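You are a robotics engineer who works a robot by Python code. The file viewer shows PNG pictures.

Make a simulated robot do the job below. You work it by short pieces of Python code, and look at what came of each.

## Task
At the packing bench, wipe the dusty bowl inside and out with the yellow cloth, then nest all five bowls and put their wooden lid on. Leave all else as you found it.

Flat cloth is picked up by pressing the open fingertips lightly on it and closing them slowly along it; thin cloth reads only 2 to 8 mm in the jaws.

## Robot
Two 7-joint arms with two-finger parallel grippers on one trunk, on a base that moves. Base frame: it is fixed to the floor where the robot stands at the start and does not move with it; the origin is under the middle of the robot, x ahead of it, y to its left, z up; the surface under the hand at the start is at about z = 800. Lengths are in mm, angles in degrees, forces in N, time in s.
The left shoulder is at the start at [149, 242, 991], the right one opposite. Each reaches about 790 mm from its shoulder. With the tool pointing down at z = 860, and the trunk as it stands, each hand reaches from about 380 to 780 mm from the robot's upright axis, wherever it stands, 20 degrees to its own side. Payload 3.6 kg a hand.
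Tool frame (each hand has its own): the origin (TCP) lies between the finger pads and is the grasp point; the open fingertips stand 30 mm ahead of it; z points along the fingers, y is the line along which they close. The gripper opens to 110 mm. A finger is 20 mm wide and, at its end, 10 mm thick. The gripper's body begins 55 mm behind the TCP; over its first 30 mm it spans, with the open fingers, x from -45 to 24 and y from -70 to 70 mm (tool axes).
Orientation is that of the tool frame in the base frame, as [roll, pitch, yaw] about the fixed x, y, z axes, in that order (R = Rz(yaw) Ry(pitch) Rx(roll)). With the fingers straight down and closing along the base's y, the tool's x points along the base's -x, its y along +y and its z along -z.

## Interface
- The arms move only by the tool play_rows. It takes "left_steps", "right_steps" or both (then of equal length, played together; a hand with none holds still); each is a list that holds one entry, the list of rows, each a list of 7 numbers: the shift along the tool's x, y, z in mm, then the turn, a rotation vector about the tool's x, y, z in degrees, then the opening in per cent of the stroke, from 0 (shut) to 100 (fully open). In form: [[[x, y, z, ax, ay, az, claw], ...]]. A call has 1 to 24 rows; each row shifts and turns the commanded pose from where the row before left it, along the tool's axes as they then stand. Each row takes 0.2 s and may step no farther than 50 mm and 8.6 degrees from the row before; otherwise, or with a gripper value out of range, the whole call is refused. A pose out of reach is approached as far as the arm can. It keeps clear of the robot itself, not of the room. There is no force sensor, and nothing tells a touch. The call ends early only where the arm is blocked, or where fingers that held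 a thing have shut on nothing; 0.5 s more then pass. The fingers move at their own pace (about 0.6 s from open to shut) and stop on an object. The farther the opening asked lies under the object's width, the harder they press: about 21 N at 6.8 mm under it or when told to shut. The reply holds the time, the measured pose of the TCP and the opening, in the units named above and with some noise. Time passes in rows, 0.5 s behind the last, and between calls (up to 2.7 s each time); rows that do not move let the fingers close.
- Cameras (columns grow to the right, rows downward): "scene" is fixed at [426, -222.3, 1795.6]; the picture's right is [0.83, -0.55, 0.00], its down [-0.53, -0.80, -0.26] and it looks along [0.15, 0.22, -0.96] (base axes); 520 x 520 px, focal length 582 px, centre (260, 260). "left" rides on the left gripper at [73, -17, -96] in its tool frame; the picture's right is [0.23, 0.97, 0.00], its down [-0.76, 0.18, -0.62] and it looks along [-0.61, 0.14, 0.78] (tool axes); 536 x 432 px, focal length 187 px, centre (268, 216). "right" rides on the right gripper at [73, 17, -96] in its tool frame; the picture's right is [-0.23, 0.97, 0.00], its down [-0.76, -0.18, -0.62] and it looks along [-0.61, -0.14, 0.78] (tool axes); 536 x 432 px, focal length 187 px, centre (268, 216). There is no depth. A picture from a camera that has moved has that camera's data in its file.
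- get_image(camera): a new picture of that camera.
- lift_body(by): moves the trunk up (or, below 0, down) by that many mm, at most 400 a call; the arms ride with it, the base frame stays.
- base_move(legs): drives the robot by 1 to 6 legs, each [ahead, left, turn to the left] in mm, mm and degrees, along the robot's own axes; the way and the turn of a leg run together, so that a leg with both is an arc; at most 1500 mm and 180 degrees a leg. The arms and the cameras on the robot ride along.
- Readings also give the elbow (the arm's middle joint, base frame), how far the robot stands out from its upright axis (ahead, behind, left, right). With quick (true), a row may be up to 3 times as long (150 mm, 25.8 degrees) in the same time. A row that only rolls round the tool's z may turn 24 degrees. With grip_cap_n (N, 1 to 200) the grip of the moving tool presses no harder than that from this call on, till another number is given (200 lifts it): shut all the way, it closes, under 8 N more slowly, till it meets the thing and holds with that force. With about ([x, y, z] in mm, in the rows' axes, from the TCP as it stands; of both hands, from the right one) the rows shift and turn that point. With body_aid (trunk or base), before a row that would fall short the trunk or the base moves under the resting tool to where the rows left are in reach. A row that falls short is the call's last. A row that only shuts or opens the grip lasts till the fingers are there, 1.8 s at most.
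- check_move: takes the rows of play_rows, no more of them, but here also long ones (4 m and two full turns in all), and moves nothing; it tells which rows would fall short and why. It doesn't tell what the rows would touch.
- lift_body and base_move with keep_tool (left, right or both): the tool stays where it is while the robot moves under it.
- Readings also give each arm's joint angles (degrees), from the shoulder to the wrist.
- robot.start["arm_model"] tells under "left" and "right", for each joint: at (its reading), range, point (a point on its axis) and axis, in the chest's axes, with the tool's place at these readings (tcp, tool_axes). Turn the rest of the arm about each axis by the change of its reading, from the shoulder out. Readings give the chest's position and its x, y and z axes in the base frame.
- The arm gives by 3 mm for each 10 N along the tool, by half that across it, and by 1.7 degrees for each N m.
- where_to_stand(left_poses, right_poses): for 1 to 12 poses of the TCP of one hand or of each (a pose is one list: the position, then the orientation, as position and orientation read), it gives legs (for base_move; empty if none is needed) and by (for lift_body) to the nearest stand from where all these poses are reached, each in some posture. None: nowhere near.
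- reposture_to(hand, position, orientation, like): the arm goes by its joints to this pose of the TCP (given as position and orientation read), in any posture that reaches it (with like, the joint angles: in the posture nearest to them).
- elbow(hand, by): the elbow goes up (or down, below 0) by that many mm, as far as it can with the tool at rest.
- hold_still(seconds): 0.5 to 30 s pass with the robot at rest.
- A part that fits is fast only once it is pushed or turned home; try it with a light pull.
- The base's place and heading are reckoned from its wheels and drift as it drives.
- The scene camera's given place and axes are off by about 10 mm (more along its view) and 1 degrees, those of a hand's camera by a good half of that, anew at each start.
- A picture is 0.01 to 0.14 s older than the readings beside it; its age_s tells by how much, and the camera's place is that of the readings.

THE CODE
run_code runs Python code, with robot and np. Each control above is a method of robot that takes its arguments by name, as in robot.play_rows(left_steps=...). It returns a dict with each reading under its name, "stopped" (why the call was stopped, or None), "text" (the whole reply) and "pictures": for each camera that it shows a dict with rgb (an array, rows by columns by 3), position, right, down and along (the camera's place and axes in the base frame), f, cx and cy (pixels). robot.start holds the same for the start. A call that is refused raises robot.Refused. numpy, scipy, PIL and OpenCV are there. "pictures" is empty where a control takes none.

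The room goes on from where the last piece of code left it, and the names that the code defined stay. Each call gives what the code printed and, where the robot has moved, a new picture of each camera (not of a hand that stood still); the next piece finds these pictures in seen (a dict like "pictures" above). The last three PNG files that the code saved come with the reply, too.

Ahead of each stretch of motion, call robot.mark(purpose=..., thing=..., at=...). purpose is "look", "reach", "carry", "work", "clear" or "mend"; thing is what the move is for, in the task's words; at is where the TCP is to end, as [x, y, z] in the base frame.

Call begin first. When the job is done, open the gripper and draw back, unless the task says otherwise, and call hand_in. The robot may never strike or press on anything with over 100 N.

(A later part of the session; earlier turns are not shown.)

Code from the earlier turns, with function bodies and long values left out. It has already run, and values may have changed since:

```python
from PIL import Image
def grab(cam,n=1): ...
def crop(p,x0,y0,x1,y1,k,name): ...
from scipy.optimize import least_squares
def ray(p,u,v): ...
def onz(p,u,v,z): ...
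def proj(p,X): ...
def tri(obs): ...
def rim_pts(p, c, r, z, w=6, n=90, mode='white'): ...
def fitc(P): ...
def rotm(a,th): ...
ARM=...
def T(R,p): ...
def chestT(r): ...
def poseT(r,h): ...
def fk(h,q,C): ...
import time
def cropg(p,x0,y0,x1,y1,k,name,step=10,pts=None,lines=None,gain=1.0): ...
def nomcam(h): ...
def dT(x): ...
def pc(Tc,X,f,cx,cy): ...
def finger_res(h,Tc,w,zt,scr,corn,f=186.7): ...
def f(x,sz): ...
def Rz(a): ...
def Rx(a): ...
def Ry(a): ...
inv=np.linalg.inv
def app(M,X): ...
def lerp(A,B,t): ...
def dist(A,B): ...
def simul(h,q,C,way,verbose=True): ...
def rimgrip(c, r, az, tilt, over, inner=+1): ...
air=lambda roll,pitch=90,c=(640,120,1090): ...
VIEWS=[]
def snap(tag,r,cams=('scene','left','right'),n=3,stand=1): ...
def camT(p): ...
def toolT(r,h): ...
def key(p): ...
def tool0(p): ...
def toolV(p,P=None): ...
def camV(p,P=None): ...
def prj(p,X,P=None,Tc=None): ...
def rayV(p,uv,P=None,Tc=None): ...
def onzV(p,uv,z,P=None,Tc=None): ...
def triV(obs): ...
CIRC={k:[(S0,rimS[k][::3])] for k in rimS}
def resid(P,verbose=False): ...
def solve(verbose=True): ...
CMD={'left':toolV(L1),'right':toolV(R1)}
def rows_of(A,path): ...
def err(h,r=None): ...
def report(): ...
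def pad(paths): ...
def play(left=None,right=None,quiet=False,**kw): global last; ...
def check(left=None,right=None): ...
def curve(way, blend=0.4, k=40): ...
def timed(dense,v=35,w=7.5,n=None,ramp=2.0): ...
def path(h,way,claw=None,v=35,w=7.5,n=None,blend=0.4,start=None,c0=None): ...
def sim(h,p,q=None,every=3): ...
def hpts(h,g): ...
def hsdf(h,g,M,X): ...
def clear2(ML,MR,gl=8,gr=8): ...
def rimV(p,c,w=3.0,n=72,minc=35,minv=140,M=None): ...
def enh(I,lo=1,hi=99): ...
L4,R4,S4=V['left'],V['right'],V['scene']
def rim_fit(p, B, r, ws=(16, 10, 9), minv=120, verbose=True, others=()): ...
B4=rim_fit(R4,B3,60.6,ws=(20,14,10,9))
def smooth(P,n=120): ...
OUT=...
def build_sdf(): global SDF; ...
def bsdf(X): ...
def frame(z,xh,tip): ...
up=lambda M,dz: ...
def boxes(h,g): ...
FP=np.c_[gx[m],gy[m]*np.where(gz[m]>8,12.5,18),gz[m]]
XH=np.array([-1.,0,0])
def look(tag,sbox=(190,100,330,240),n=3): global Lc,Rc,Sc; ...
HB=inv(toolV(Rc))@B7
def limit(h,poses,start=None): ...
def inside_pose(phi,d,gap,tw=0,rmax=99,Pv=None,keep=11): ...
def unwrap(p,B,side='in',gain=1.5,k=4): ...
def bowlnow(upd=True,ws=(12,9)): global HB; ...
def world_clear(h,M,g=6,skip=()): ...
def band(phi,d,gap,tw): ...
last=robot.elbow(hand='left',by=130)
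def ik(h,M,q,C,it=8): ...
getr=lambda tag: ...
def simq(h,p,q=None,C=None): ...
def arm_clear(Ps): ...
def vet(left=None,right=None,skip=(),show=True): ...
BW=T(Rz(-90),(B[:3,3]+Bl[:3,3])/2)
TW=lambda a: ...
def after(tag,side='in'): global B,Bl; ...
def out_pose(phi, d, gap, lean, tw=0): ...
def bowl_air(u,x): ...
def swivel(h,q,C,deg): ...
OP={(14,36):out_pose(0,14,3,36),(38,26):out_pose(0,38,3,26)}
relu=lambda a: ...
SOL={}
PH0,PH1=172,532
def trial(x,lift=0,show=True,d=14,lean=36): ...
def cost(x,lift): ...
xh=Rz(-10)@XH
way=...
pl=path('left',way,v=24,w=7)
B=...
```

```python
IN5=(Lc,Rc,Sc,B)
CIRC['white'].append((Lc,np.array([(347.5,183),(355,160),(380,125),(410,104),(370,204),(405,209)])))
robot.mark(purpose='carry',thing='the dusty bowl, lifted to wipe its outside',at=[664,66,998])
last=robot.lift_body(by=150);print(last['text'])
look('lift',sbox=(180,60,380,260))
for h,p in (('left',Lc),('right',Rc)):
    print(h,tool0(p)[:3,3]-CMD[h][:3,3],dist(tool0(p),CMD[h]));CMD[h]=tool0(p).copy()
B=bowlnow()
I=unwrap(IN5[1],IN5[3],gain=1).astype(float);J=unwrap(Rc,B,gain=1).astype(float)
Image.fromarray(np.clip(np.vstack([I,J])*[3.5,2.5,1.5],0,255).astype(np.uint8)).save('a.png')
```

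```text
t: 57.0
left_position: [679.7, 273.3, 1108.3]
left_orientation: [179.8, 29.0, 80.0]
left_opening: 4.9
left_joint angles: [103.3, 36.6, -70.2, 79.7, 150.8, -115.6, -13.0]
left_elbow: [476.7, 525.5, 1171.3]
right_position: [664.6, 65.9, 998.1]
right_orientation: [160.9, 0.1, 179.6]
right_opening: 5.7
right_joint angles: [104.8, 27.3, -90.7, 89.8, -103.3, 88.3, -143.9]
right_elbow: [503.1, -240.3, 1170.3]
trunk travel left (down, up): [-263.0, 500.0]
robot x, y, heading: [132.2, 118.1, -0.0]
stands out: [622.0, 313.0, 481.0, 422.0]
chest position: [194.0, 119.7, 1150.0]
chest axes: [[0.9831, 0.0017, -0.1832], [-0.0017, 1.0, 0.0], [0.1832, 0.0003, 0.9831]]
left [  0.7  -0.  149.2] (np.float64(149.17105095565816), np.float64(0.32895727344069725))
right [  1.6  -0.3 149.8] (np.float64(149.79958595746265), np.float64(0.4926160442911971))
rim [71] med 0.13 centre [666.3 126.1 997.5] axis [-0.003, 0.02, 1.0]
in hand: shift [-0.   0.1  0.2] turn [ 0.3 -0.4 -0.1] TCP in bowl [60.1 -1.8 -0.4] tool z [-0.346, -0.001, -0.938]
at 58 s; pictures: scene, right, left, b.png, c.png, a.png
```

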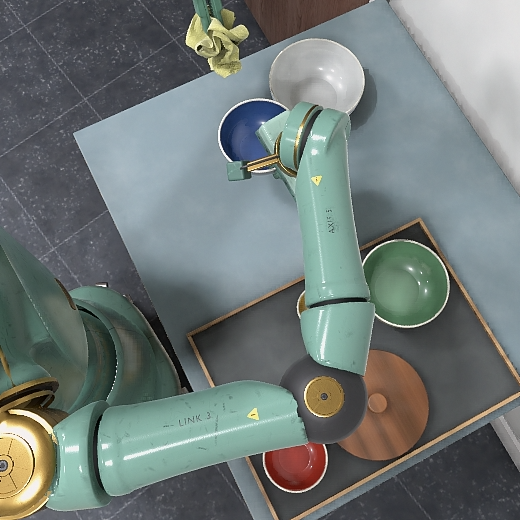

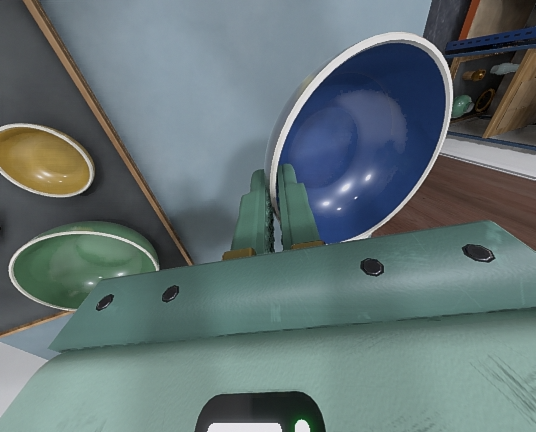

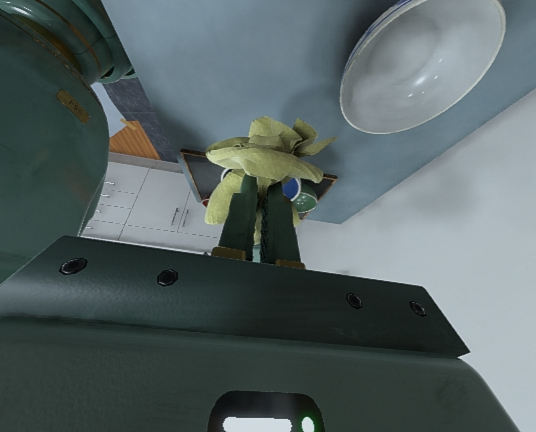

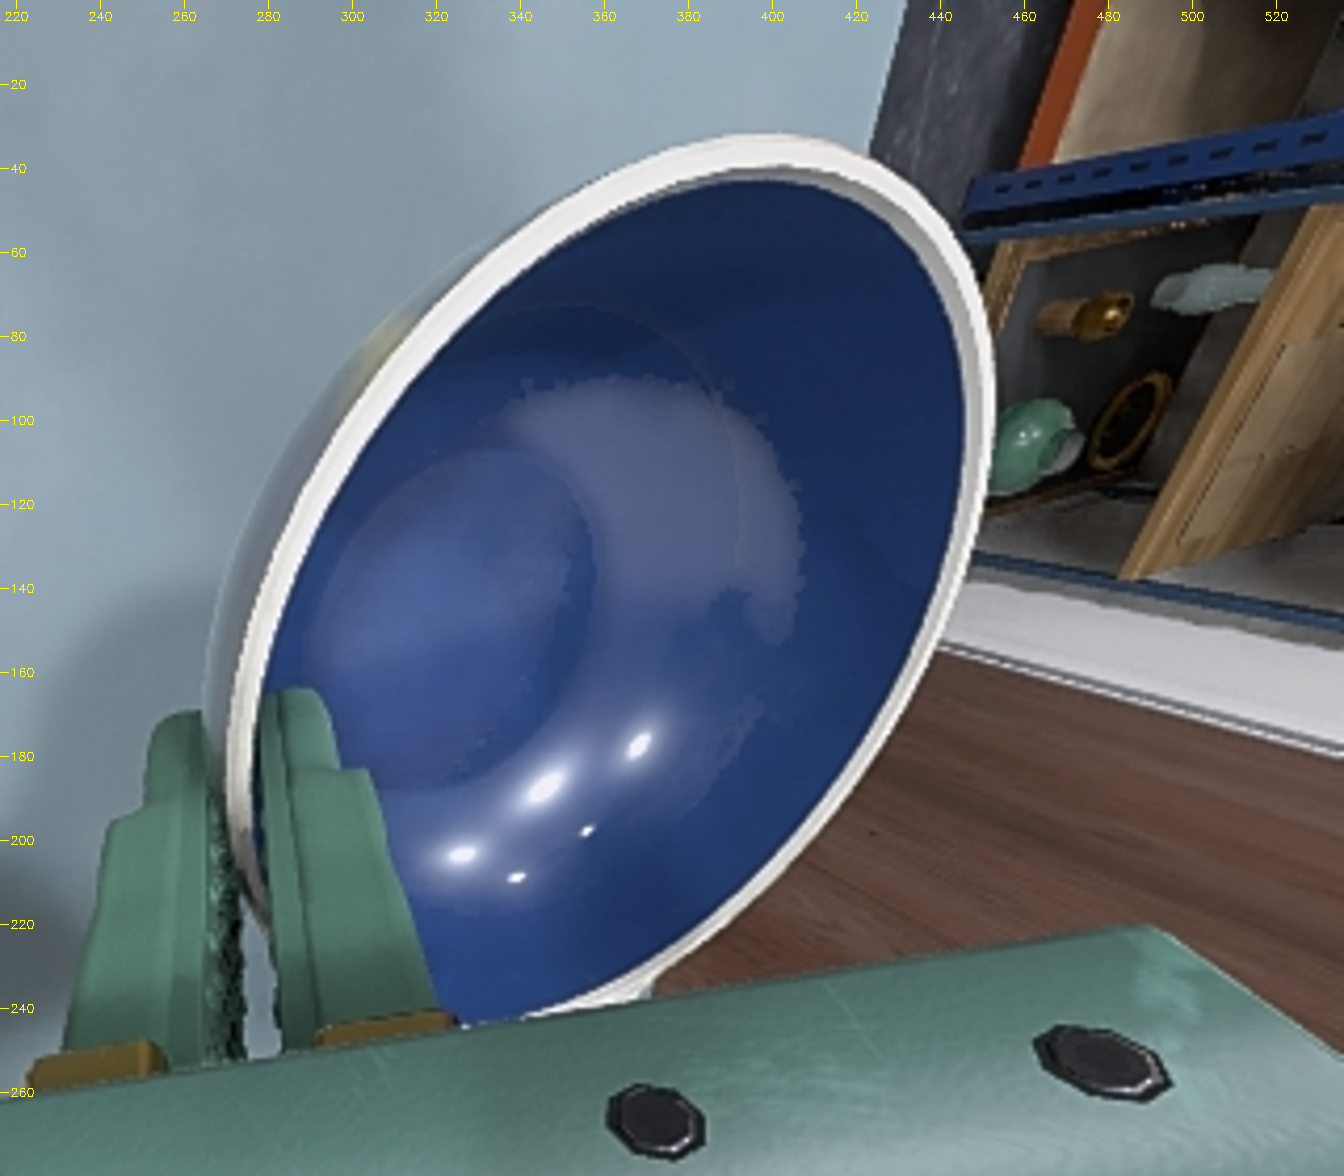

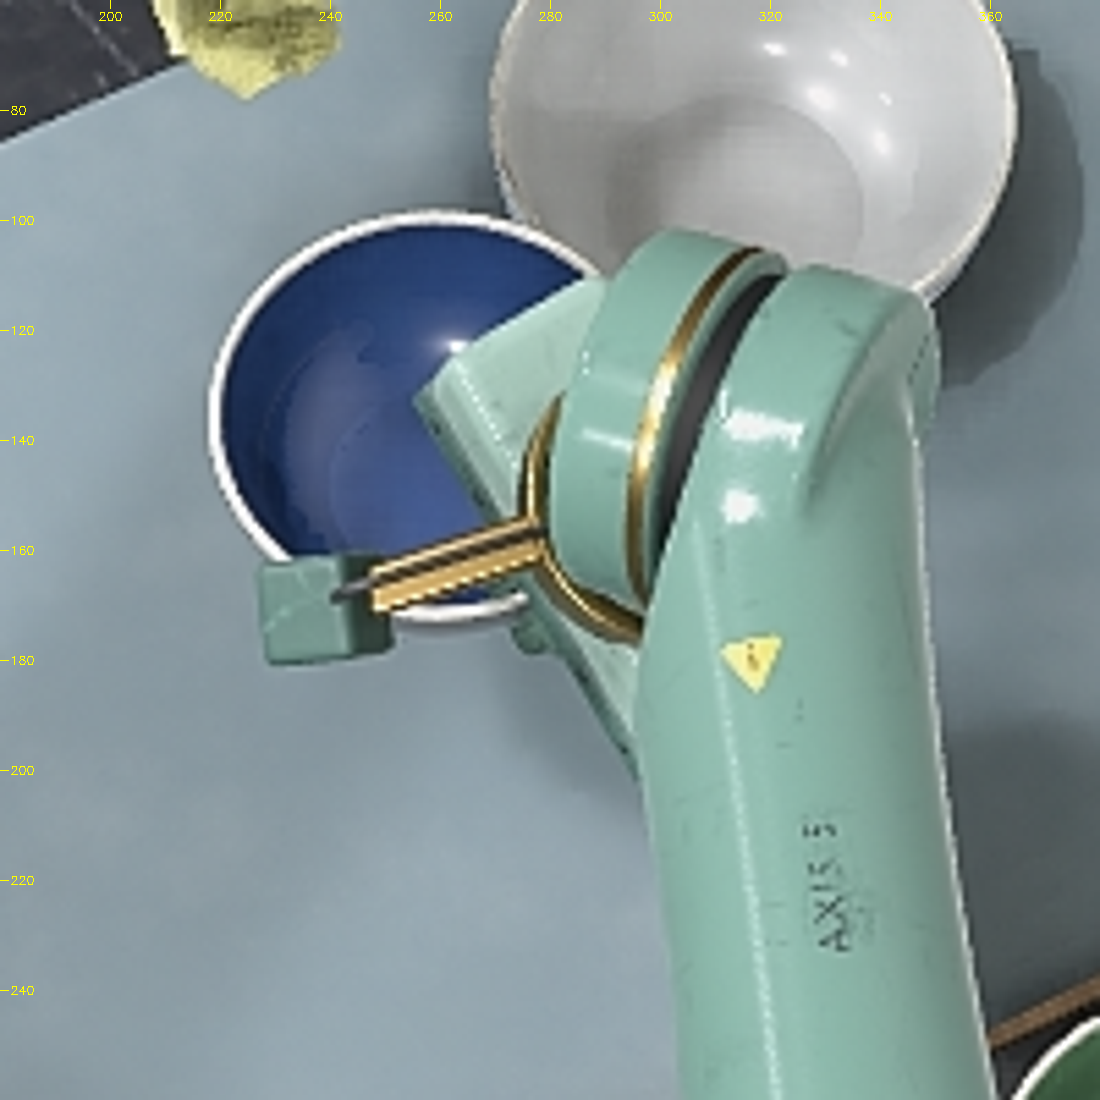

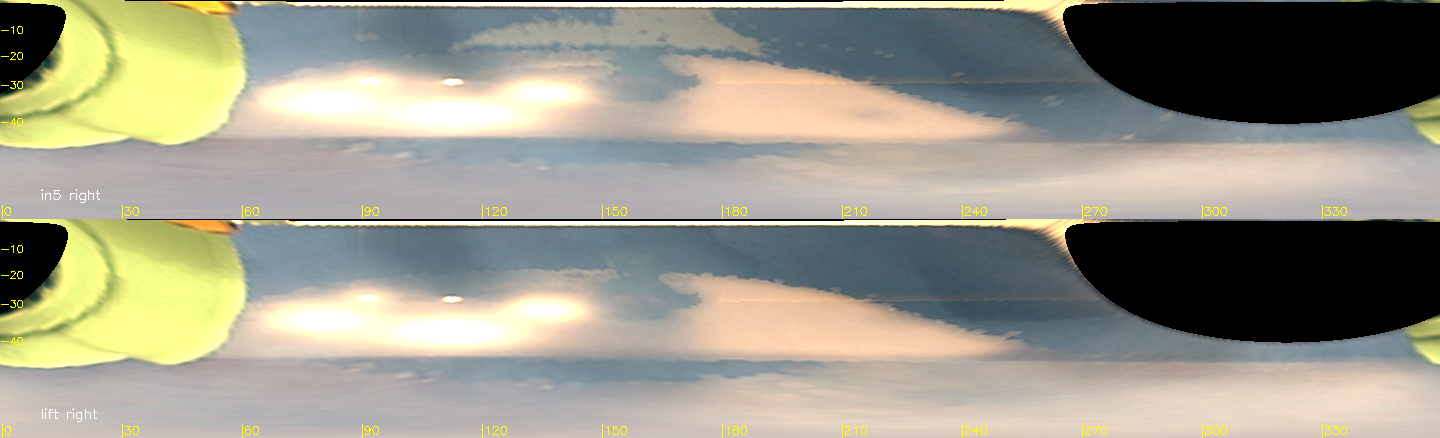

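```python
getv=lambda tag,c:[p for p in VIEWS if p['tag']==tag and p['cam']==c][-1]
Rn=grab('right',12);Rn.update({k:Rc[k] for k in ('cam','tag','r','stand')})
def prof(p,B,rng,rows=(62,104),side='in'):
    I=unwrap(p,B,side,gain=1).astype(float)
    for a,b in rng:
        P=I[rows[0]:rows[1],a*4:b*4].mean(1);P=P.reshape(-1,3,3).mean(1)
        print(p['tag'],a,b);print(P.T)
prof(Rn,B,[(200,215),(235,250),(250,268)])
prof(getv('elb','right'),toolV(getv('elb','right'))@HB,[(250,268)])
prof(R4,B4,[(235,250),(250,268)])
cropg(Rn,300,30,460,160,9,'a.png',gain=2.2)
```

```text
lift 200 215
[[ 24.4  25.2  32.   40.9  50.2  60.5  69.3  68.1  70.   70.9  71.6  71.9  72.8  73.5]
 [ 42.3  42.8  47.6  54.3  62.   70.2  77.9  78.   80.6  82.   83.1  83.8  84.5  85.6]
 [ 77.6  77.4  80.5  84.9  90.2  95.9 102.9 105.6 109.8 112.2 114.  115.5 117.  118.4]]
lift 235 250
[[20.9 20.6 20.5 20.5 21.6 23.9 24.5 19.6 19.6 19.6 20.  20.7 22.2 26.4]
 [37.  36.7 36.6 36.5 36.7 37.6 38.2 35.2 35.5 35.5 36.  36.9 39.  43.6]
 [68.8 68.6 68.  67.4 67.  66.2 66.5 65.6 66.5 66.6 67.5 69.  72.5 78.6]]
lift 250 268
[[25.1 24.5 24.3 24.3 24.9 26.8 25.1 21.7 21.3 20.9 20.7 21.  21.6 25. ]
 [40.8 40.3 39.7 39.6 39.7 40.8 39.3 36.9 36.8 36.5 36.5 36.9 38.2 42.4]
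 [72.8 71.8 71.2 70.6 69.9 69.9 68.8 67.7 67.9 67.7 67.8 68.7 70.8 77. ]]
elb 250 268
[[28.1 27.  26.  25.5 24.9 24.5 23.6 15.5 14.4 15.4 17.9 21.9 23.9 25.8]
 [39.1 37.7 36.  34.9 33.8 33.  32.5 26.5 26.3 26.8 29.4 34.3 37.2 39.2]
 [61.9 59.6 57.3 55.3 53.1 51.1 51.  47.3 48.2 48.7 52.  58.9 64.  67.1]]
press 235 250
[[56.3 57.  58.5 60.2 61.1 61.8 63.  66.  67.2 68.5 68.9 69.5 70.2 71. ]
 [54.9 55.6 57.  58.3 59.4 60.5 61.8 64.5 65.5 66.9 67.5 68.1 68.8 69.6]
 [56.6 57.5 59.4 61.2 62.3 63.5 64.8 67.6 68.9 70.6 71.6 72.4 73.  73.5]]
press 250 268
[[60.4 60.6 60.7 60.5 60.2 60.8 62.2 64.5 65.4 66.8 68.3 69.1 70.3 71.5]
 [59.4 59.5 60.  59.8 59.8 60.5 61.6 63.5 64.2 65.6 67.  68.  69.1 70.2]
 [62.6 63.1 63.6 64.  64.4 65.2 65.9 67.5 68.2 69.6 71.  71.8 73.  74.3]]
at 58 s; pictures: a.png
```

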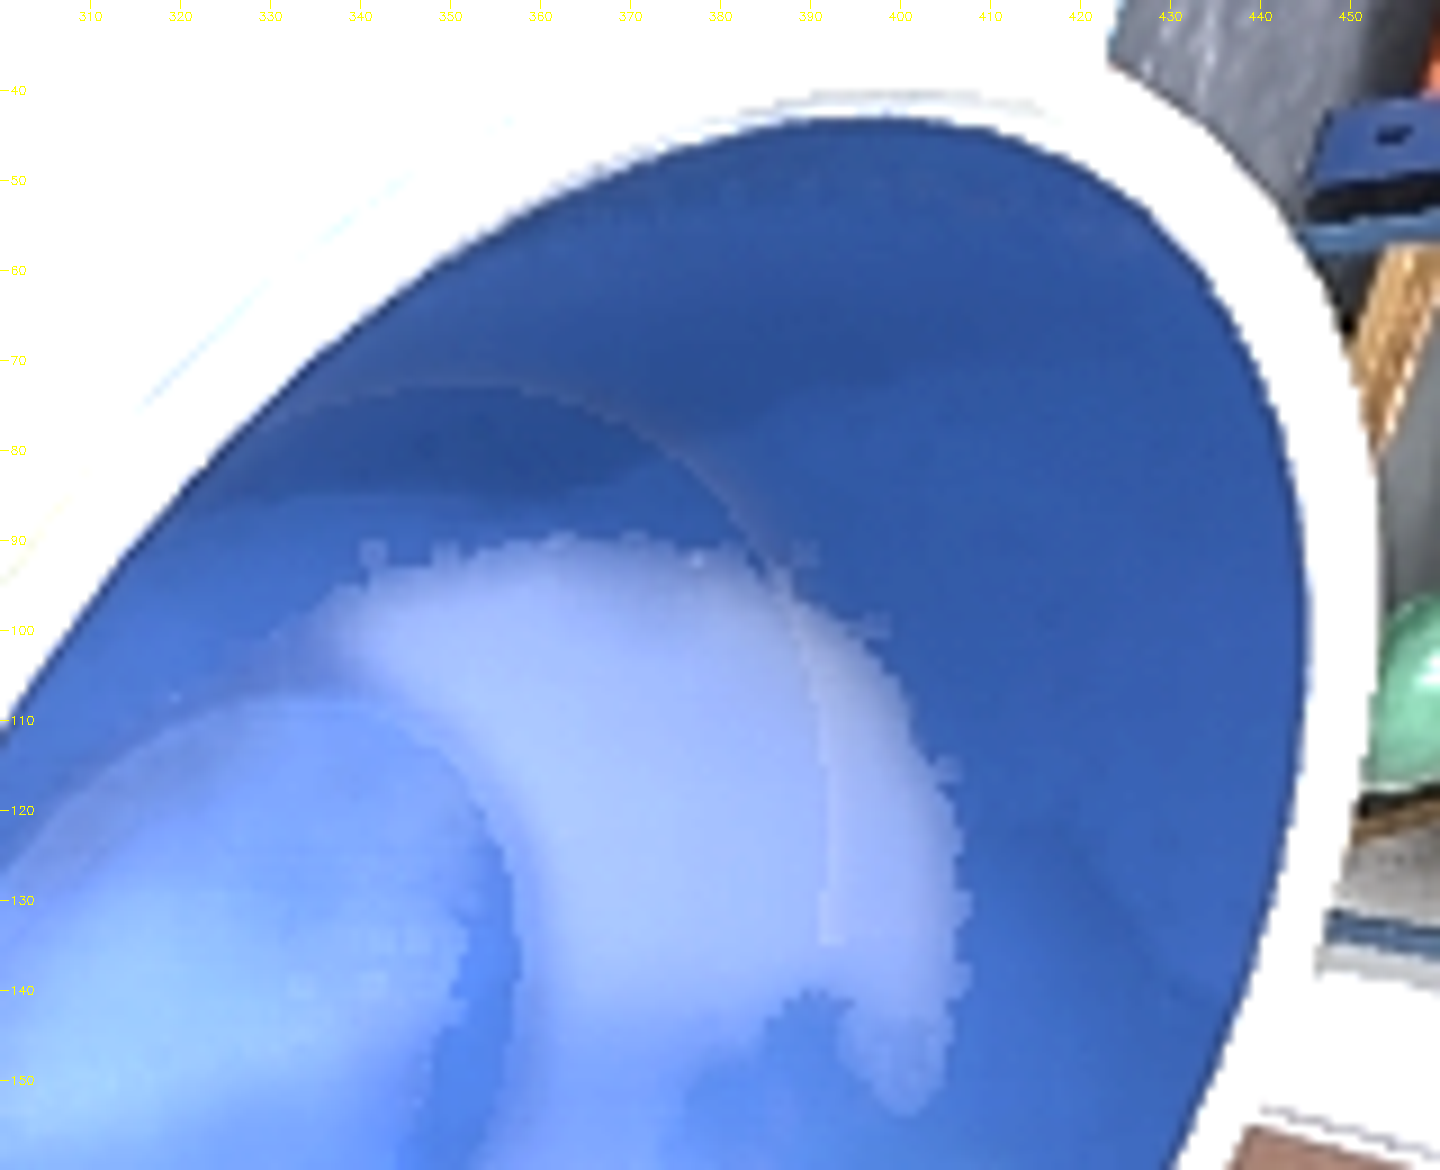

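```python
def cost(x,lift):
    res=trial(x,lift,False);r=[]
    for h in res:
        for i,(q,e,Ps) in enumerate(res[h]):
            if i%2: continue
            mg=np.minimum(q-ARM[h]['lo'],ARM[h]['hi']-q)
            r+=list(relu(np.array([15,20,15,12,15,25,15])-mg)/3)+[e/2,relu(930-Ps[3,2])/8,relu(935-Ps[5,2])/8,relu(480-Ps[5,0])/10,relu(25-abs(q[5]))/4,relu(45-q[3])/5]
    for u in np.linspace(-1,1,7): r.append(relu(0.5-(bowl_air(u,x)[:3,:3]@Rz(PH0+(PH1-PH0)*(u+1)/2)@[.96,0,-.27])[2])/0.2)
    r+=list(x[3:5]/[15,15])+list(x[6:9]/12)+list((x[9:12]-[620,110,1030])/60)+list(x[12:15]/40)+list(x[15:17]/1)+[(x[1]-100)/30,x[0]/30]
    return np.array(r,float)
x=np.array([-3,98,-155, -6,20,-115, 0,0,0, 660,120,1035, -15,15,20., 0,0])
t0=time.time();o=least_squares(cost,x,args=(0,),x_scale=np.r_[[10]*9,[30]*6,1,1],max_nfev=25,jac=lambda x,l:(lambda f0:np.stack([(cost(x+np.eye(17)[i]*1.0,l)-f0) for i in range(17)],1))(cost(x,l)))
XO=o.x;print(o.x,o.cost,time.time()-t0);_=trial(o.x,0)
```

```text
[   4.    76.5 -164.1   -2.2    9.  -118.1    0.4    9.8   -8.   646.6   95.8 1118.8   10.9    3.9   20.1   -0.1   -0.3] 6.870019589016412 28.824037075042725
left 0 [  81.    2.  -19.   44.  157. -130.   38.] 0.0 elb [ 516.  364. 1068.] wr [ 789.  314. 1150.] nz 0.38
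left 3 [  76.    4.  -14.   68.  142. -124.   30.] 0.0 elb [ 508.  379. 1044.] wr [ 738.  327. 1212.] nz 0.67
left 6 [  72.    4.  -11.   88.  130. -122.   24.] 0.0 elb [ 500.  380. 1023.] wr [ 671.  330. 1251.] nz 0.83
left 9 [  69.    3.  -10.  105.  118. -123.   19.] 0.0 elb [ 492.  372. 1006.] wr [ 603.  322. 1269.] nz 0.86
left 12 [  66.    0.  -11.  118.  108. -126.   12.] 0.0 elb [485. 358. 992.] wr [ 545.  305. 1271.] nz 0.79
left 15 [  63.   -2.  -15.  127.   98. -129.    2.] 0.0 elb [477. 342. 979.] wr [ 501.  286. 1262.] nz 0.66
left 18 [  60.   -4.  -18.  133.   90. -132.  -12.] 0.0 elb [468. 330. 967.] wr [ 474.  271. 1251.] nz 0.48
right 0 [ 57.  48. -52. 120. -67.  30. -97.] 0.0 elb [ 390. -337. 1002.] wr [ 555. -108. 1067.] nz 0.38
right 3 [ 87.  53. -73. 127. -96.  27. -17.] 0.0 elb [ 420. -354. 1106.] wr [ 531.  -90. 1151.] nz 0.67
right 6 [100.  45. -72. 119. -92.  48.  14.] 0.0 elb [ 453. -324. 1152.] wr [ 555.  -65. 1231.] nz 0.83
right 9 [105.  36. -72.  98. -78.  67.  27.] 0.0 elb [ 481. -282. 1178.] wr [ 624.  -51. 1279.] nz 0.86
right 12 [105.  27. -74.  73. -65.  84.  37.] 0.0 elb [ 504. -236. 1177.] wr [ 713.  -56. 1267.] nz 0.79
right 15 [ 99.  18. -75.  50. -54. 100.  50.] 0.0 elb [ 519. -192. 1146.] wr [ 778.  -71. 1191.] nz 0.66
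right 18 [ 87.  16. -73.  46. -38. 100.  76.] 0.0 elb [ 515. -181. 1084.] wr [ 782.  -69. 1078.] nz 0.48
at 58 s; pictures: none, as the robot has not moved
```

```python
HBc=HB@T(np.eye(3),[1.2,-0.4,0.8]);HBP=HB.copy()
U=lambda ph:(ph-PH0)/(PH1-PH0)*2-1
holder=lambda ph:bowl_air(U(ph),XO)@inv(HBP)
def wiper(ph,d,gap,lean,tw=0): return holder(ph)@HBc@out_pose(ph,d,gap,lean,tw)
pr=path('right',[holder(PH0)],v=25,w=7)
w0=wiper(PH0,15,9,36);w1=wiper(PH0,15,45,36)@T(np.eye(3),[0,0,-25])
pl=path('left',[w1,w0],v=20,w=6,n=len(pr)+4)
P,n=pad({'left':pl,'right':pr});print([round(bsdf(app(inv(b@HBc)@a,FP)).min()) for (a,_),(b,_) in zip(P['left'],P['right'])])
phs=np.arange(PH0+30,PH1+1,30)
check(P['left'][1::2]+[(wiper(a,15,9,36),0) for a in phs],P['right'][1::2]+[(holder(a),0) for a in phs])
ok=vet(pl,pr)
```

```text
[104, 95, 83, 73, 65, 58, 54, 52, 52, 53, 54, 55, 57, 58, 55, 42, 25, 14, 9]
left hand would fall short: row 4, 5, 6, 7 (row 4: joint 5 at its end (1 is at the shoulder); short by 17.0 mm and 10.0 degrees; another posture of the arm reaches the last pose; with body_aid the robot looks for a place from which the rows are in reach)
rows 19 hand-hand (np.float64(104.3), 'f+', 'f+', 18)
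left ik 16.4 margins [ 62.  19.  75.   1.   1.   1. 133.] arm 220 white hand (203.6, 'white', 'body') end elbow [ 524.  332. 1170.]
right ik 0.0 margins [66. 51. 57. 24. 62. 76. 29.] arm 103 red hand (165.6, 'white', 'f+') end elbow [ 390. -337. 1003.]
at 58 s; pictures: scene
```

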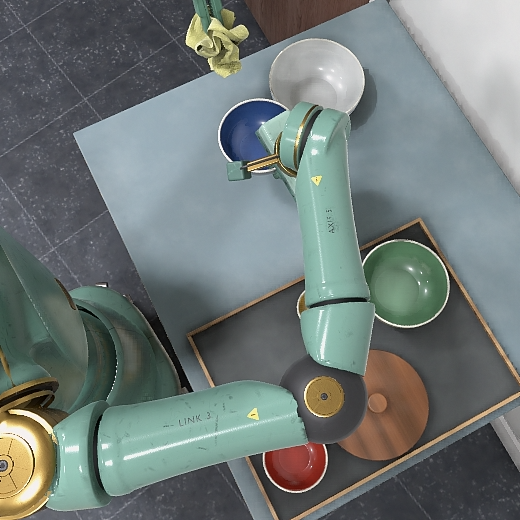

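```python
XO=o.x.copy();XO[9]-=10;XO[12]+=10;XO[11]-=20
A0=190
pr=path('right',[holder(A0)],v=25,w=7)
w0=wiper(A0,15,9,36);w1=T(np.eye(3),[0,55,28])@w0
pl=path('left',[w1,w0],v=20,w=6,n=len(pr)+4)
P,n=pad({'left':pl,'right':pr});print([round(bsdf(app(inv(b@HBc)@a,FP)).min()) for (a,_),(b,_) in zip(P['left'],P['right'])])
phs=np.arange(PH0+30,PH1+1,30)
check(P['left'][1::2]+[(wiper(a,15,9,36),0) for a in phs],P['right'][1::2]+[(holder(a),0) for a in phs])
def look2(tag,n=3):
    global Lc,Rc,Sc,B
    V=snap(tag,last,n=n);Lc,Rc,Sc=V['left'],V['right'],V['scene']
    B=bowlnow(ws=(22,14,9));u,v=prj(Sc,app(B,[0,0,-20])).astype(int);u=int(np.clip(u,75,445));v=int(np.clip(v,70,450))
    cropg(Lc,100,20,440,290,4,'a.png',20,gain=1.15);cropg(Rc,216,0,536,280,3.5,'b.png',20,gain=1.15);cropg(Sc,u-75,v-70,u+75,v+70,8,'c.png',20)
if vet(pl,pr):
    robot.mark(purpose='work',thing='the outside of the dusty bowl, with the yellow cloth',at=[float(v) for v in pl[-1][0][:3,3]])
    play(pl,pr);look2('out0')
```

```text
[105, 97, 87, 78, 71, 64, 60, 57, 55, 55, 55, 55, 55, 54, 51, 43, 31, 20, 12, 9]
left hand would fall short: row 4, 5, 6, 7 (row 4: joint 5 at its end (1 is at the shoulder); short by 6.0 mm and 4.0 degrees; another posture of the arm reaches the last pose; with body_aid the robot looks for a place from which the rows are in reach)
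rows 20 hand-hand (np.float64(103.4), 'f-', 'f+', 19)
left ik 8.9 margins [ 66.  22.  75.  57.   1.  19. 124.] arm 157 bench hand (202.8, 'white', 'body') end elbow [ 502.  354. 1027.]
right ik 0.0 margins [66. 51. 57. 17. 62. 76. 29.] arm 125 red hand (165.6, 'white', 'f+') end elbow [ 385. -353. 1023.]
at 58 s; pictures: scene
```

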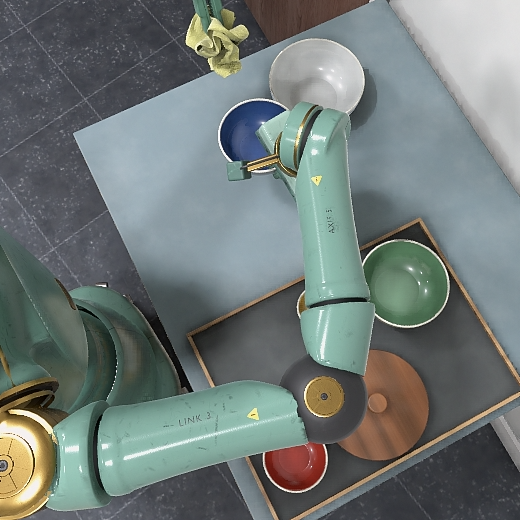

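```python
A0=195
pr=path('right',[holder(A0)],v=25,w=7);w0=wiper(A0,15,9,36)
for off,rx in (([0,60,5],-8),([-10,60,10],-14),([0,50,15],-20)):
    w1=T(Rx(rx)@w0[:3,:3],w0[:3,3]+off)
    pl=path('left',[w1,w0],v=20,w=6,n=len(pr)+4)
    P,n=pad({'left':pl,'right':pr});print([round(bsdf(app(inv(b@HBc)@a,FP)).min()) for (a,_),(b,_) in zip(P['left'],P['right'])])
    ok=vet(pl,pr);m5=min(164-a[0][4] for a in simq('left',pl))
    if ok and m5>4: break
phs=np.arange(PH0+30,PH1+1,30)
check(P['left'][1::2]+[(wiper(a,15,9,36),0) for a in phs],P['right'][1::2]+[(holder(a),0) for a in phs])
if ok and m5>4:
    robot.mark(purpose='work',thing='the outside of the dusty bowl, with the yellow cloth',at=[float(v) for v in pl[-1][0][:3,3]])
    play(pl,pr);look2('out0')
```

```text
[104, 97, 86, 76, 68, 61, 57, 54, 52, 52, 52, 53, 53, 52, 49, 41, 29, 19, 12, 9]
rows 20 hand-hand (np.float64(101.9), 'f-', 'f+', 19)
left ik 5.7 margins [ 67.  25.  76.  59.   1.  22. 133.] arm 151 bench hand (206.2, 'white', 'body') end elbow [ 502.  368. 1028.]
right ik 0.0 margins [66. 51. 57. 16. 62. 76. 29.] arm 131 red hand (165.7, 'white', 'f+') end elbow [ 387. -355. 1030.]
[104, 97, 86, 76, 68, 62, 57, 54, 52, 51, 51, 51, 51, 50, 47, 39, 27, 18, 12, 9]
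rows 20 hand-hand (np.float64(101.9), 'f-', 'f+', 19)
left ik 6.0 margins [ 67.  23.  77.  60.   1.  21. 130.] arm 136 bench hand (207.0, 'white', 'body') end elbow [ 502.  358. 1026.]
right ik 0.0 margins [66. 51. 57. 16. 62. 76. 29.] arm 131 red hand (165.7, 'white', 'f+') end elbow [ 387. -355. 1030.]
[104, 97, 86, 77, 68, 61, 56, 53, 51, 50, 49, 48, 48, 48, 46, 38, 27, 18, 12, 9]
rows 20 hand-hand (np.float64(101.9), 'f-', 'f+', 19)
left ik 6.6 margins [ 67.  23.  77.  58.   1.  18. 129.] arm 138 bench hand (203.2, 'white', 'body') end elbow [ 502.  356. 1026.]
right ik 0.0 margins [66. 51. 57. 16. 62. 76. 29.] arm 131 red hand (165.7, 'white', 'f+') end elbow [ 387. -355. 1030.]
left hand would fall short: row 4, 5, 6, 7 (row 4: joint 5 at its end (1 is at the shoulder); short by 6.0 mm and 5.0 degrees; another posture of the arm reaches the last pose; with body_aid the robot looks for a place from which the rows are in reach)
at 58 s; pictures: scene
```

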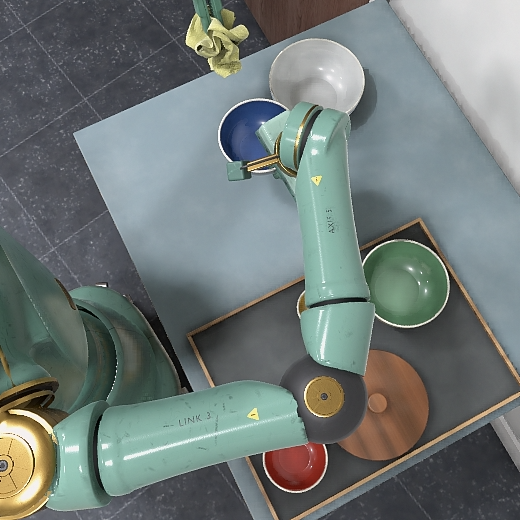

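```python
for off,rz in (([0,55,22],15),([-5,50,22],24),([-10,45,25],32)):
    w1=T(Rz(rz)@w0[:3,:3],w0[:3,3]+off)
    pl=path('left',[w1,w0],v=20,w=6,n=len(pr)+4)
    P,n=pad({'left':pl,'right':pr});print([round(bsdf(app(inv(b@HBc)@a,FP)).min()) for (a,_),(b,_) in zip(P['left'],P['right'])])
    ok=vet(pl,pr);m5=min(164-a[0][4] for a in simq('left',pl))
    if ok and m5>4: break
check(P['left'][1::2]+[(wiper(a,15,9,36),0) for a in phs],P['right'][1::2]+[(holder(a),0) for a in phs])
if ok and m5>4:
    robot.mark(purpose='work',thing='the outside of the dusty bowl, with the yellow cloth',at=[float(v) for v in pl[-1][0][:3,3]])
    play(pl,pr);look2('out0')
```

```text
[105, 97, 87, 78, 70, 64, 59, 56, 55, 54, 53, 53, 53, 54, 52, 45, 33, 20, 13, 9]
rows 20 hand-hand (np.float64(101.9), 'f-', 'f+', 19)
left ik 0.0 margins [ 67.  39.  77.  60.   1.  49. 153.] arm 192 bench hand (207.2, 'white', 'body') end elbow [ 506.  431. 1062.]
right ik 0.0 margins [66. 51. 57. 16. 62. 76. 29.] arm 131 red hand (165.7, 'white', 'f+') end elbow [ 387. -355. 1030.]
[105, 97, 87, 77, 69, 62, 57, 53, 51, 49, 48, 47, 47, 47, 44, 35, 26, 17, 12, 9]
rows 20 hand-hand (np.float64(101.9), 'f-', 'f+', 19)
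left ik 0.0 margins [ 67.  39.  77.  59.   1.  49. 153.] arm 192 bench hand (207.2, 'white', 'body') end elbow [ 506.  431. 1062.]
right ik 0.0 margins [66. 51. 57. 16. 62. 76. 29.] arm 131 red hand (165.7, 'white', 'f+') end elbow [ 387. -355. 1030.]
[105, 97, 87, 77, 68, 61, 55, 50, 47, 44, 43, 42, 41, 40, 35, 28, 21, 15, 11, 9]
rows 20 hand-hand (np.float64(101.9), 'f-', 'f+', 19)
left ik 0.0 margins [ 67.  39.  77.  52.   1.  49. 153.] arm 191 bench hand (207.2, 'white', 'body') end elbow [ 506.  430. 1061.]
right ik 0.0 margins [66. 51. 57. 16. 62. 76. 29.] arm 131 red hand (165.7, 'white', 'f+') end elbow [ 387. -355. 1030.]
every row is in reach
at 58 s; pictures: scene
```

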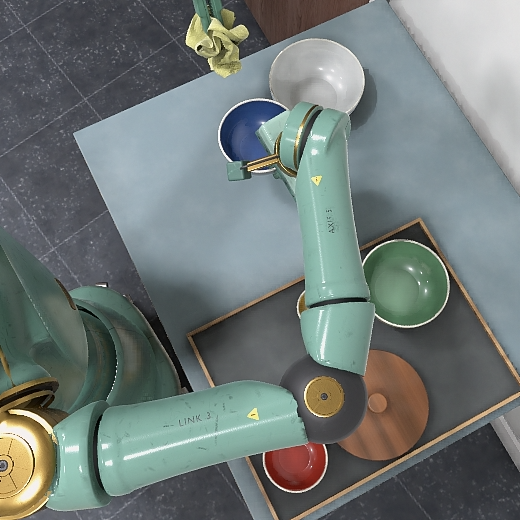

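```python
w1=T(Rz(24)@w0[:3,:3],w0[:3,3]+[-5,50,22]);pl=path('left',[w1,w0],v=20,w=6,n=len(pr)+4)
check(pl,pr)
robot.mark(purpose='work',thing='the outside of the dusty bowl, with the yellow cloth',at=[float(v) for v in pl[-1][0][:3,3]])
play(pl,pr);look2('out0')
```

```text
every row is in reach
left [ 687.5  148.8 1130.9] open 4.9 err [ 0.6 -0.3  1.8] [-0.  -0.2  0. ] q [  79.   15.  -38.   62.  160. -109.   22.] elb [ 506.  424. 1055.]
right [ 564.9   81.8 1058.2] open 5.7 err [ 1.3  0.  -1.1] [0.3 0.4 0.1] q [ 62.  52. -60. 128. -83.  23. -63.] elb [ 387. -357. 1023.]
t 62.8 chest [194.7, 118.2, 1150.1] stopped None
rim [43] med 0.24 centre [ 620.    91.3 1079.7] axis [0.074, -0.966, 0.248]
in hand: shift [-0.1  0.1 -1.2] turn [-1.5 -1.6 -0.3] TCP in bowl [59.9 -1.6  0.1] tool z [-0.321, -0.029, -0.947]
at 63 s; pictures: scene, right, left, a.png, b.png, c.png
```

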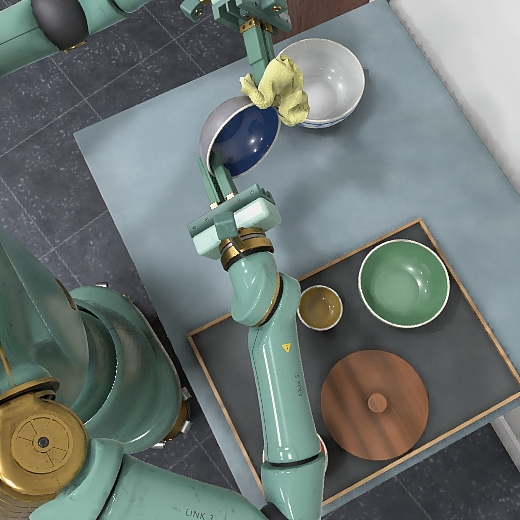

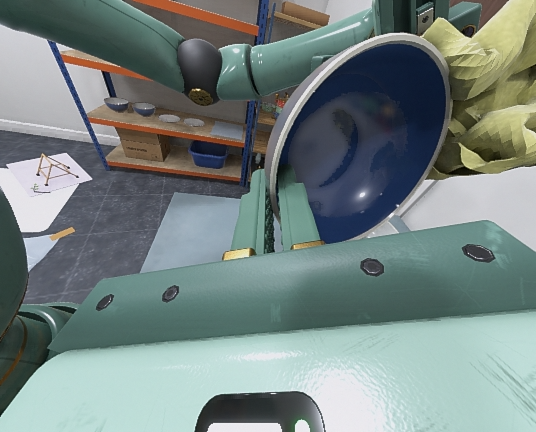

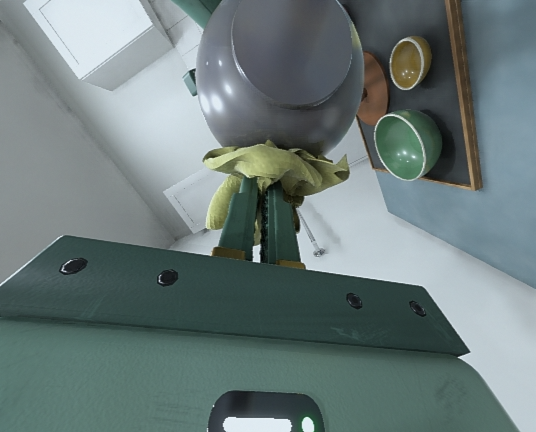

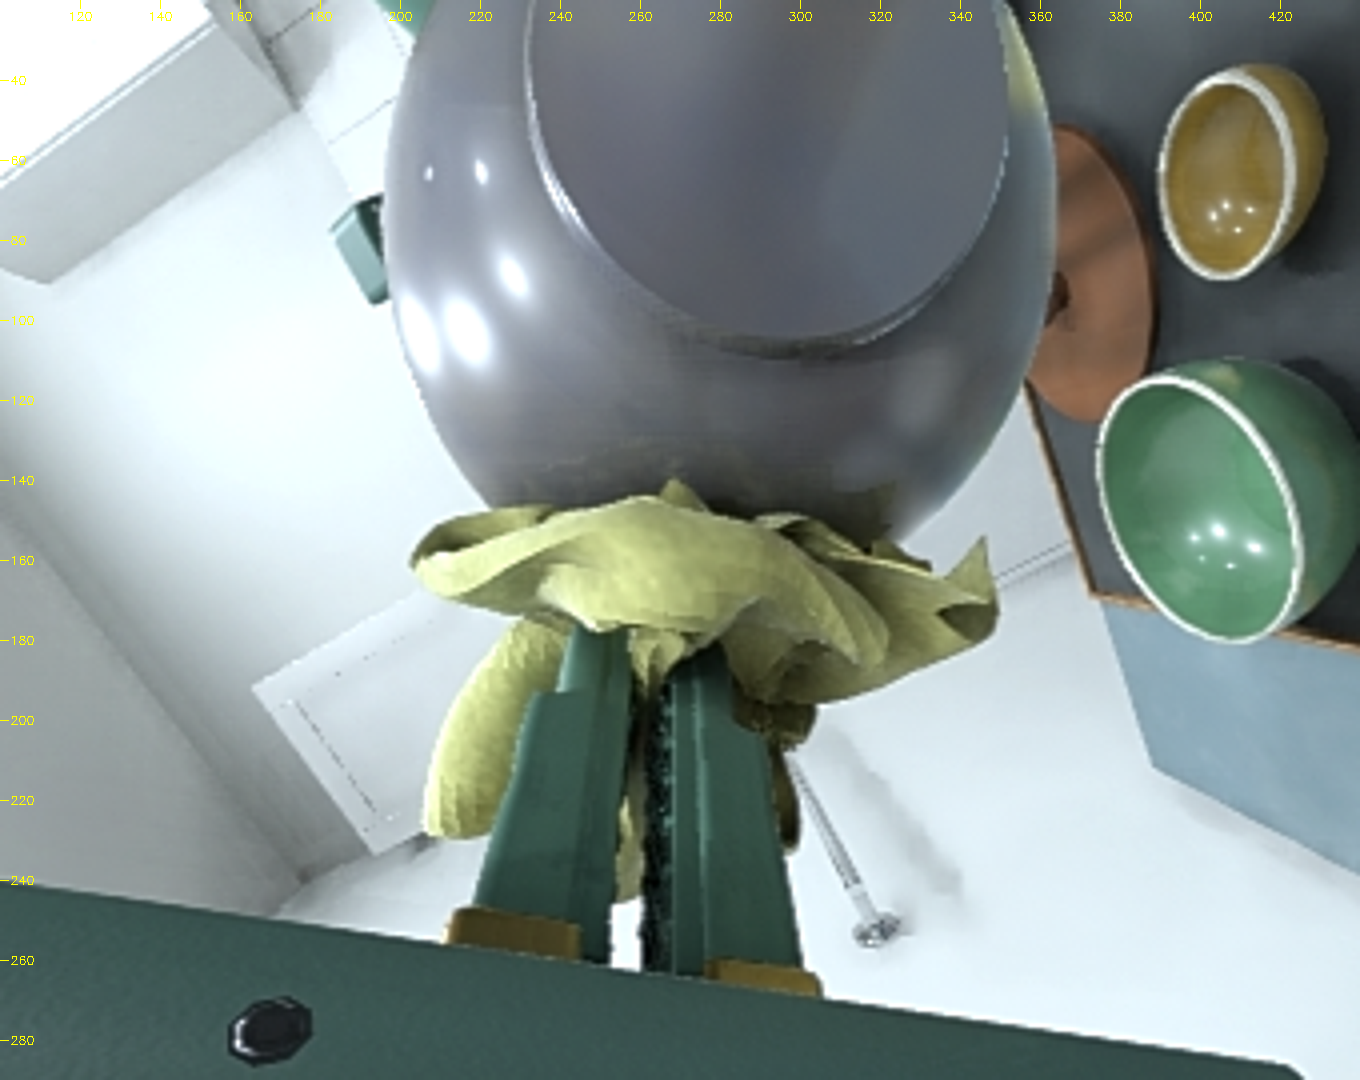

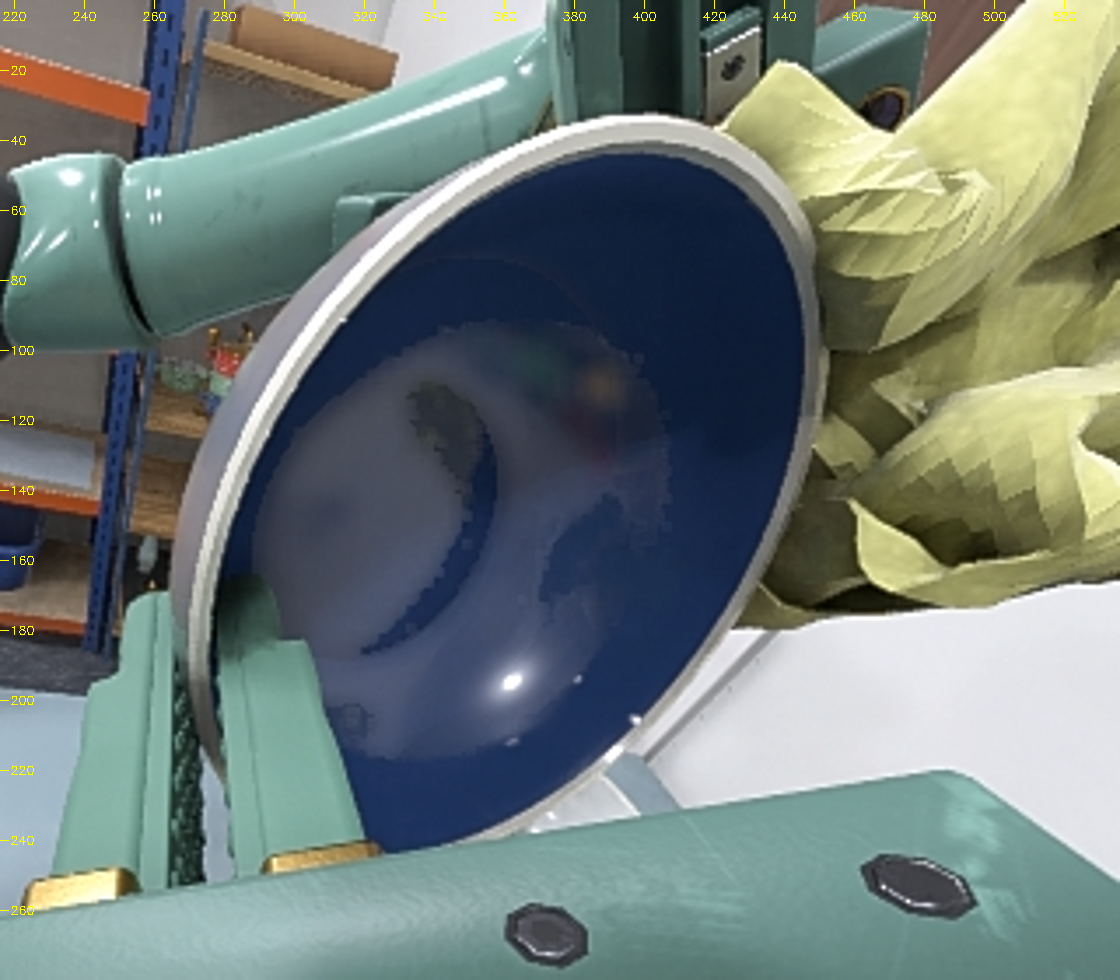

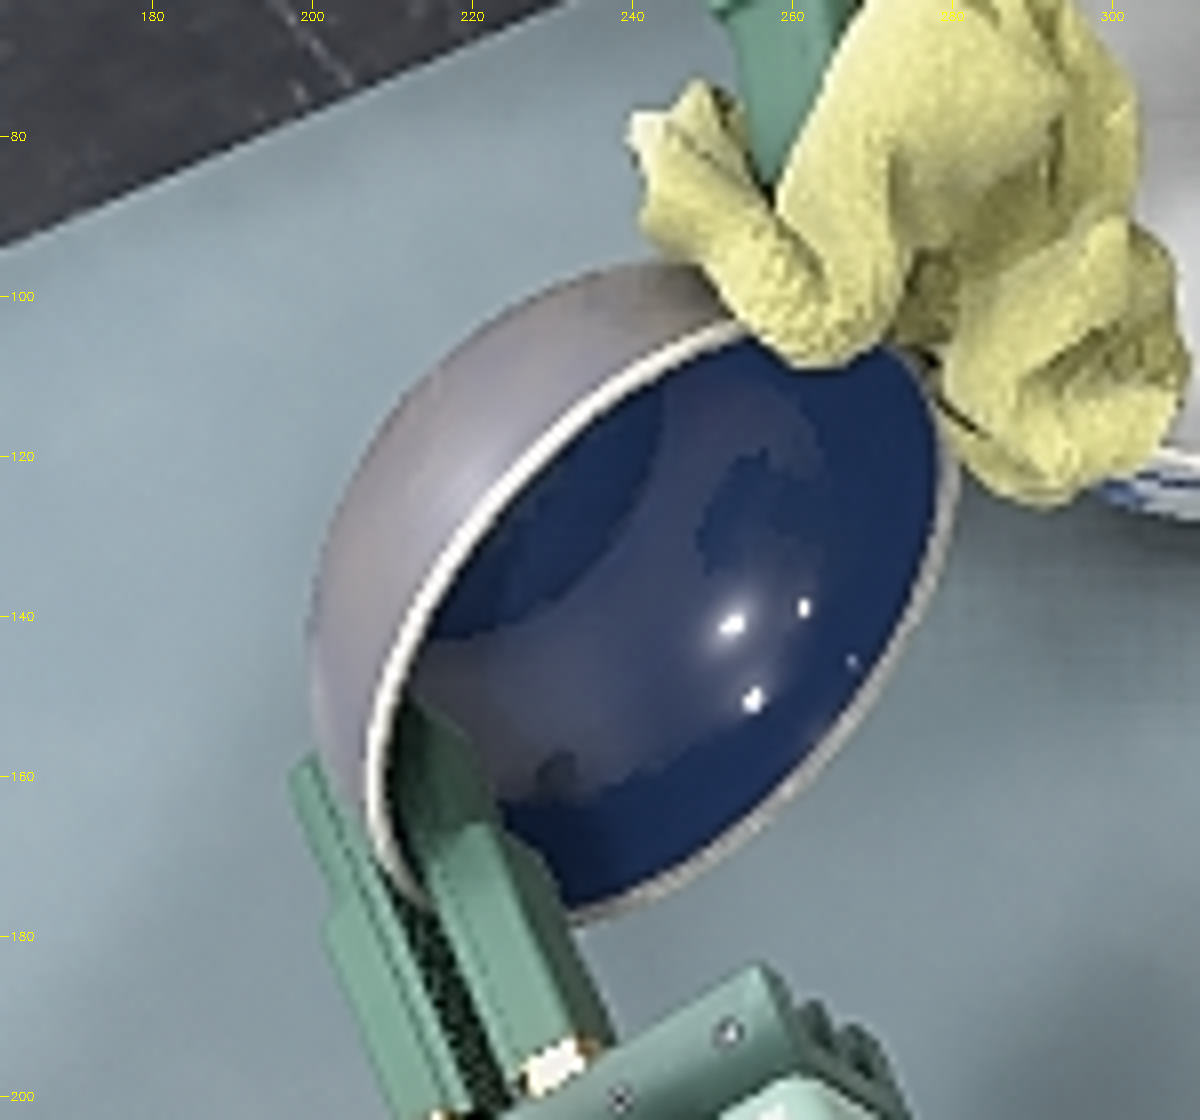

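```python
def sil_pts(p,B):
    c=app(inv(B),camV(p)[:3,3]);t=np.gradient(OUT,axis=0);n=np.c_[-t[:,1],t[:,0]];out=[]
    rho=np.hypot(c[0],c[1]);a0=np.arctan2(c[1],c[0])
    for (r,z),(nr,nz) in list(zip(OUT,n))[::3]:
        k=(nr*r+nz*(z-c[2]))/(nr*rho)
        if abs(k)<=1:
            for sg in (1,-1): a=a0+sg*np.arccos(k);out.append([r*np.cos(a),r*np.sin(a),z])
    return np.array(out)
def ring(r,z,n=60): a=np.linspace(0,2*np.pi,n,endpoint=False);return np.c_[r*np.cos(a),r*np.sin(a),z+0*a]
Bc=B@T(np.eye(3),[1.2,-0.4,0.8])
cropg(Lc,170,0,390,200,6.5,'a.png',pts=prj(Lc,app(Bc,np.vstack([sil_pts(Lc,Bc),ring(32.5,-49)]))))
X=app(inv(Bc)@toolV(Lc),FP);s_=bsdf(X);print(s_.min(),X[s_.argmin()])
OUT0=(Lc,Rc,Sc,B)
```

```text
10.016384694004365 [-67.6 -18.2 -19. ]
at 63 s; pictures: a.png
```

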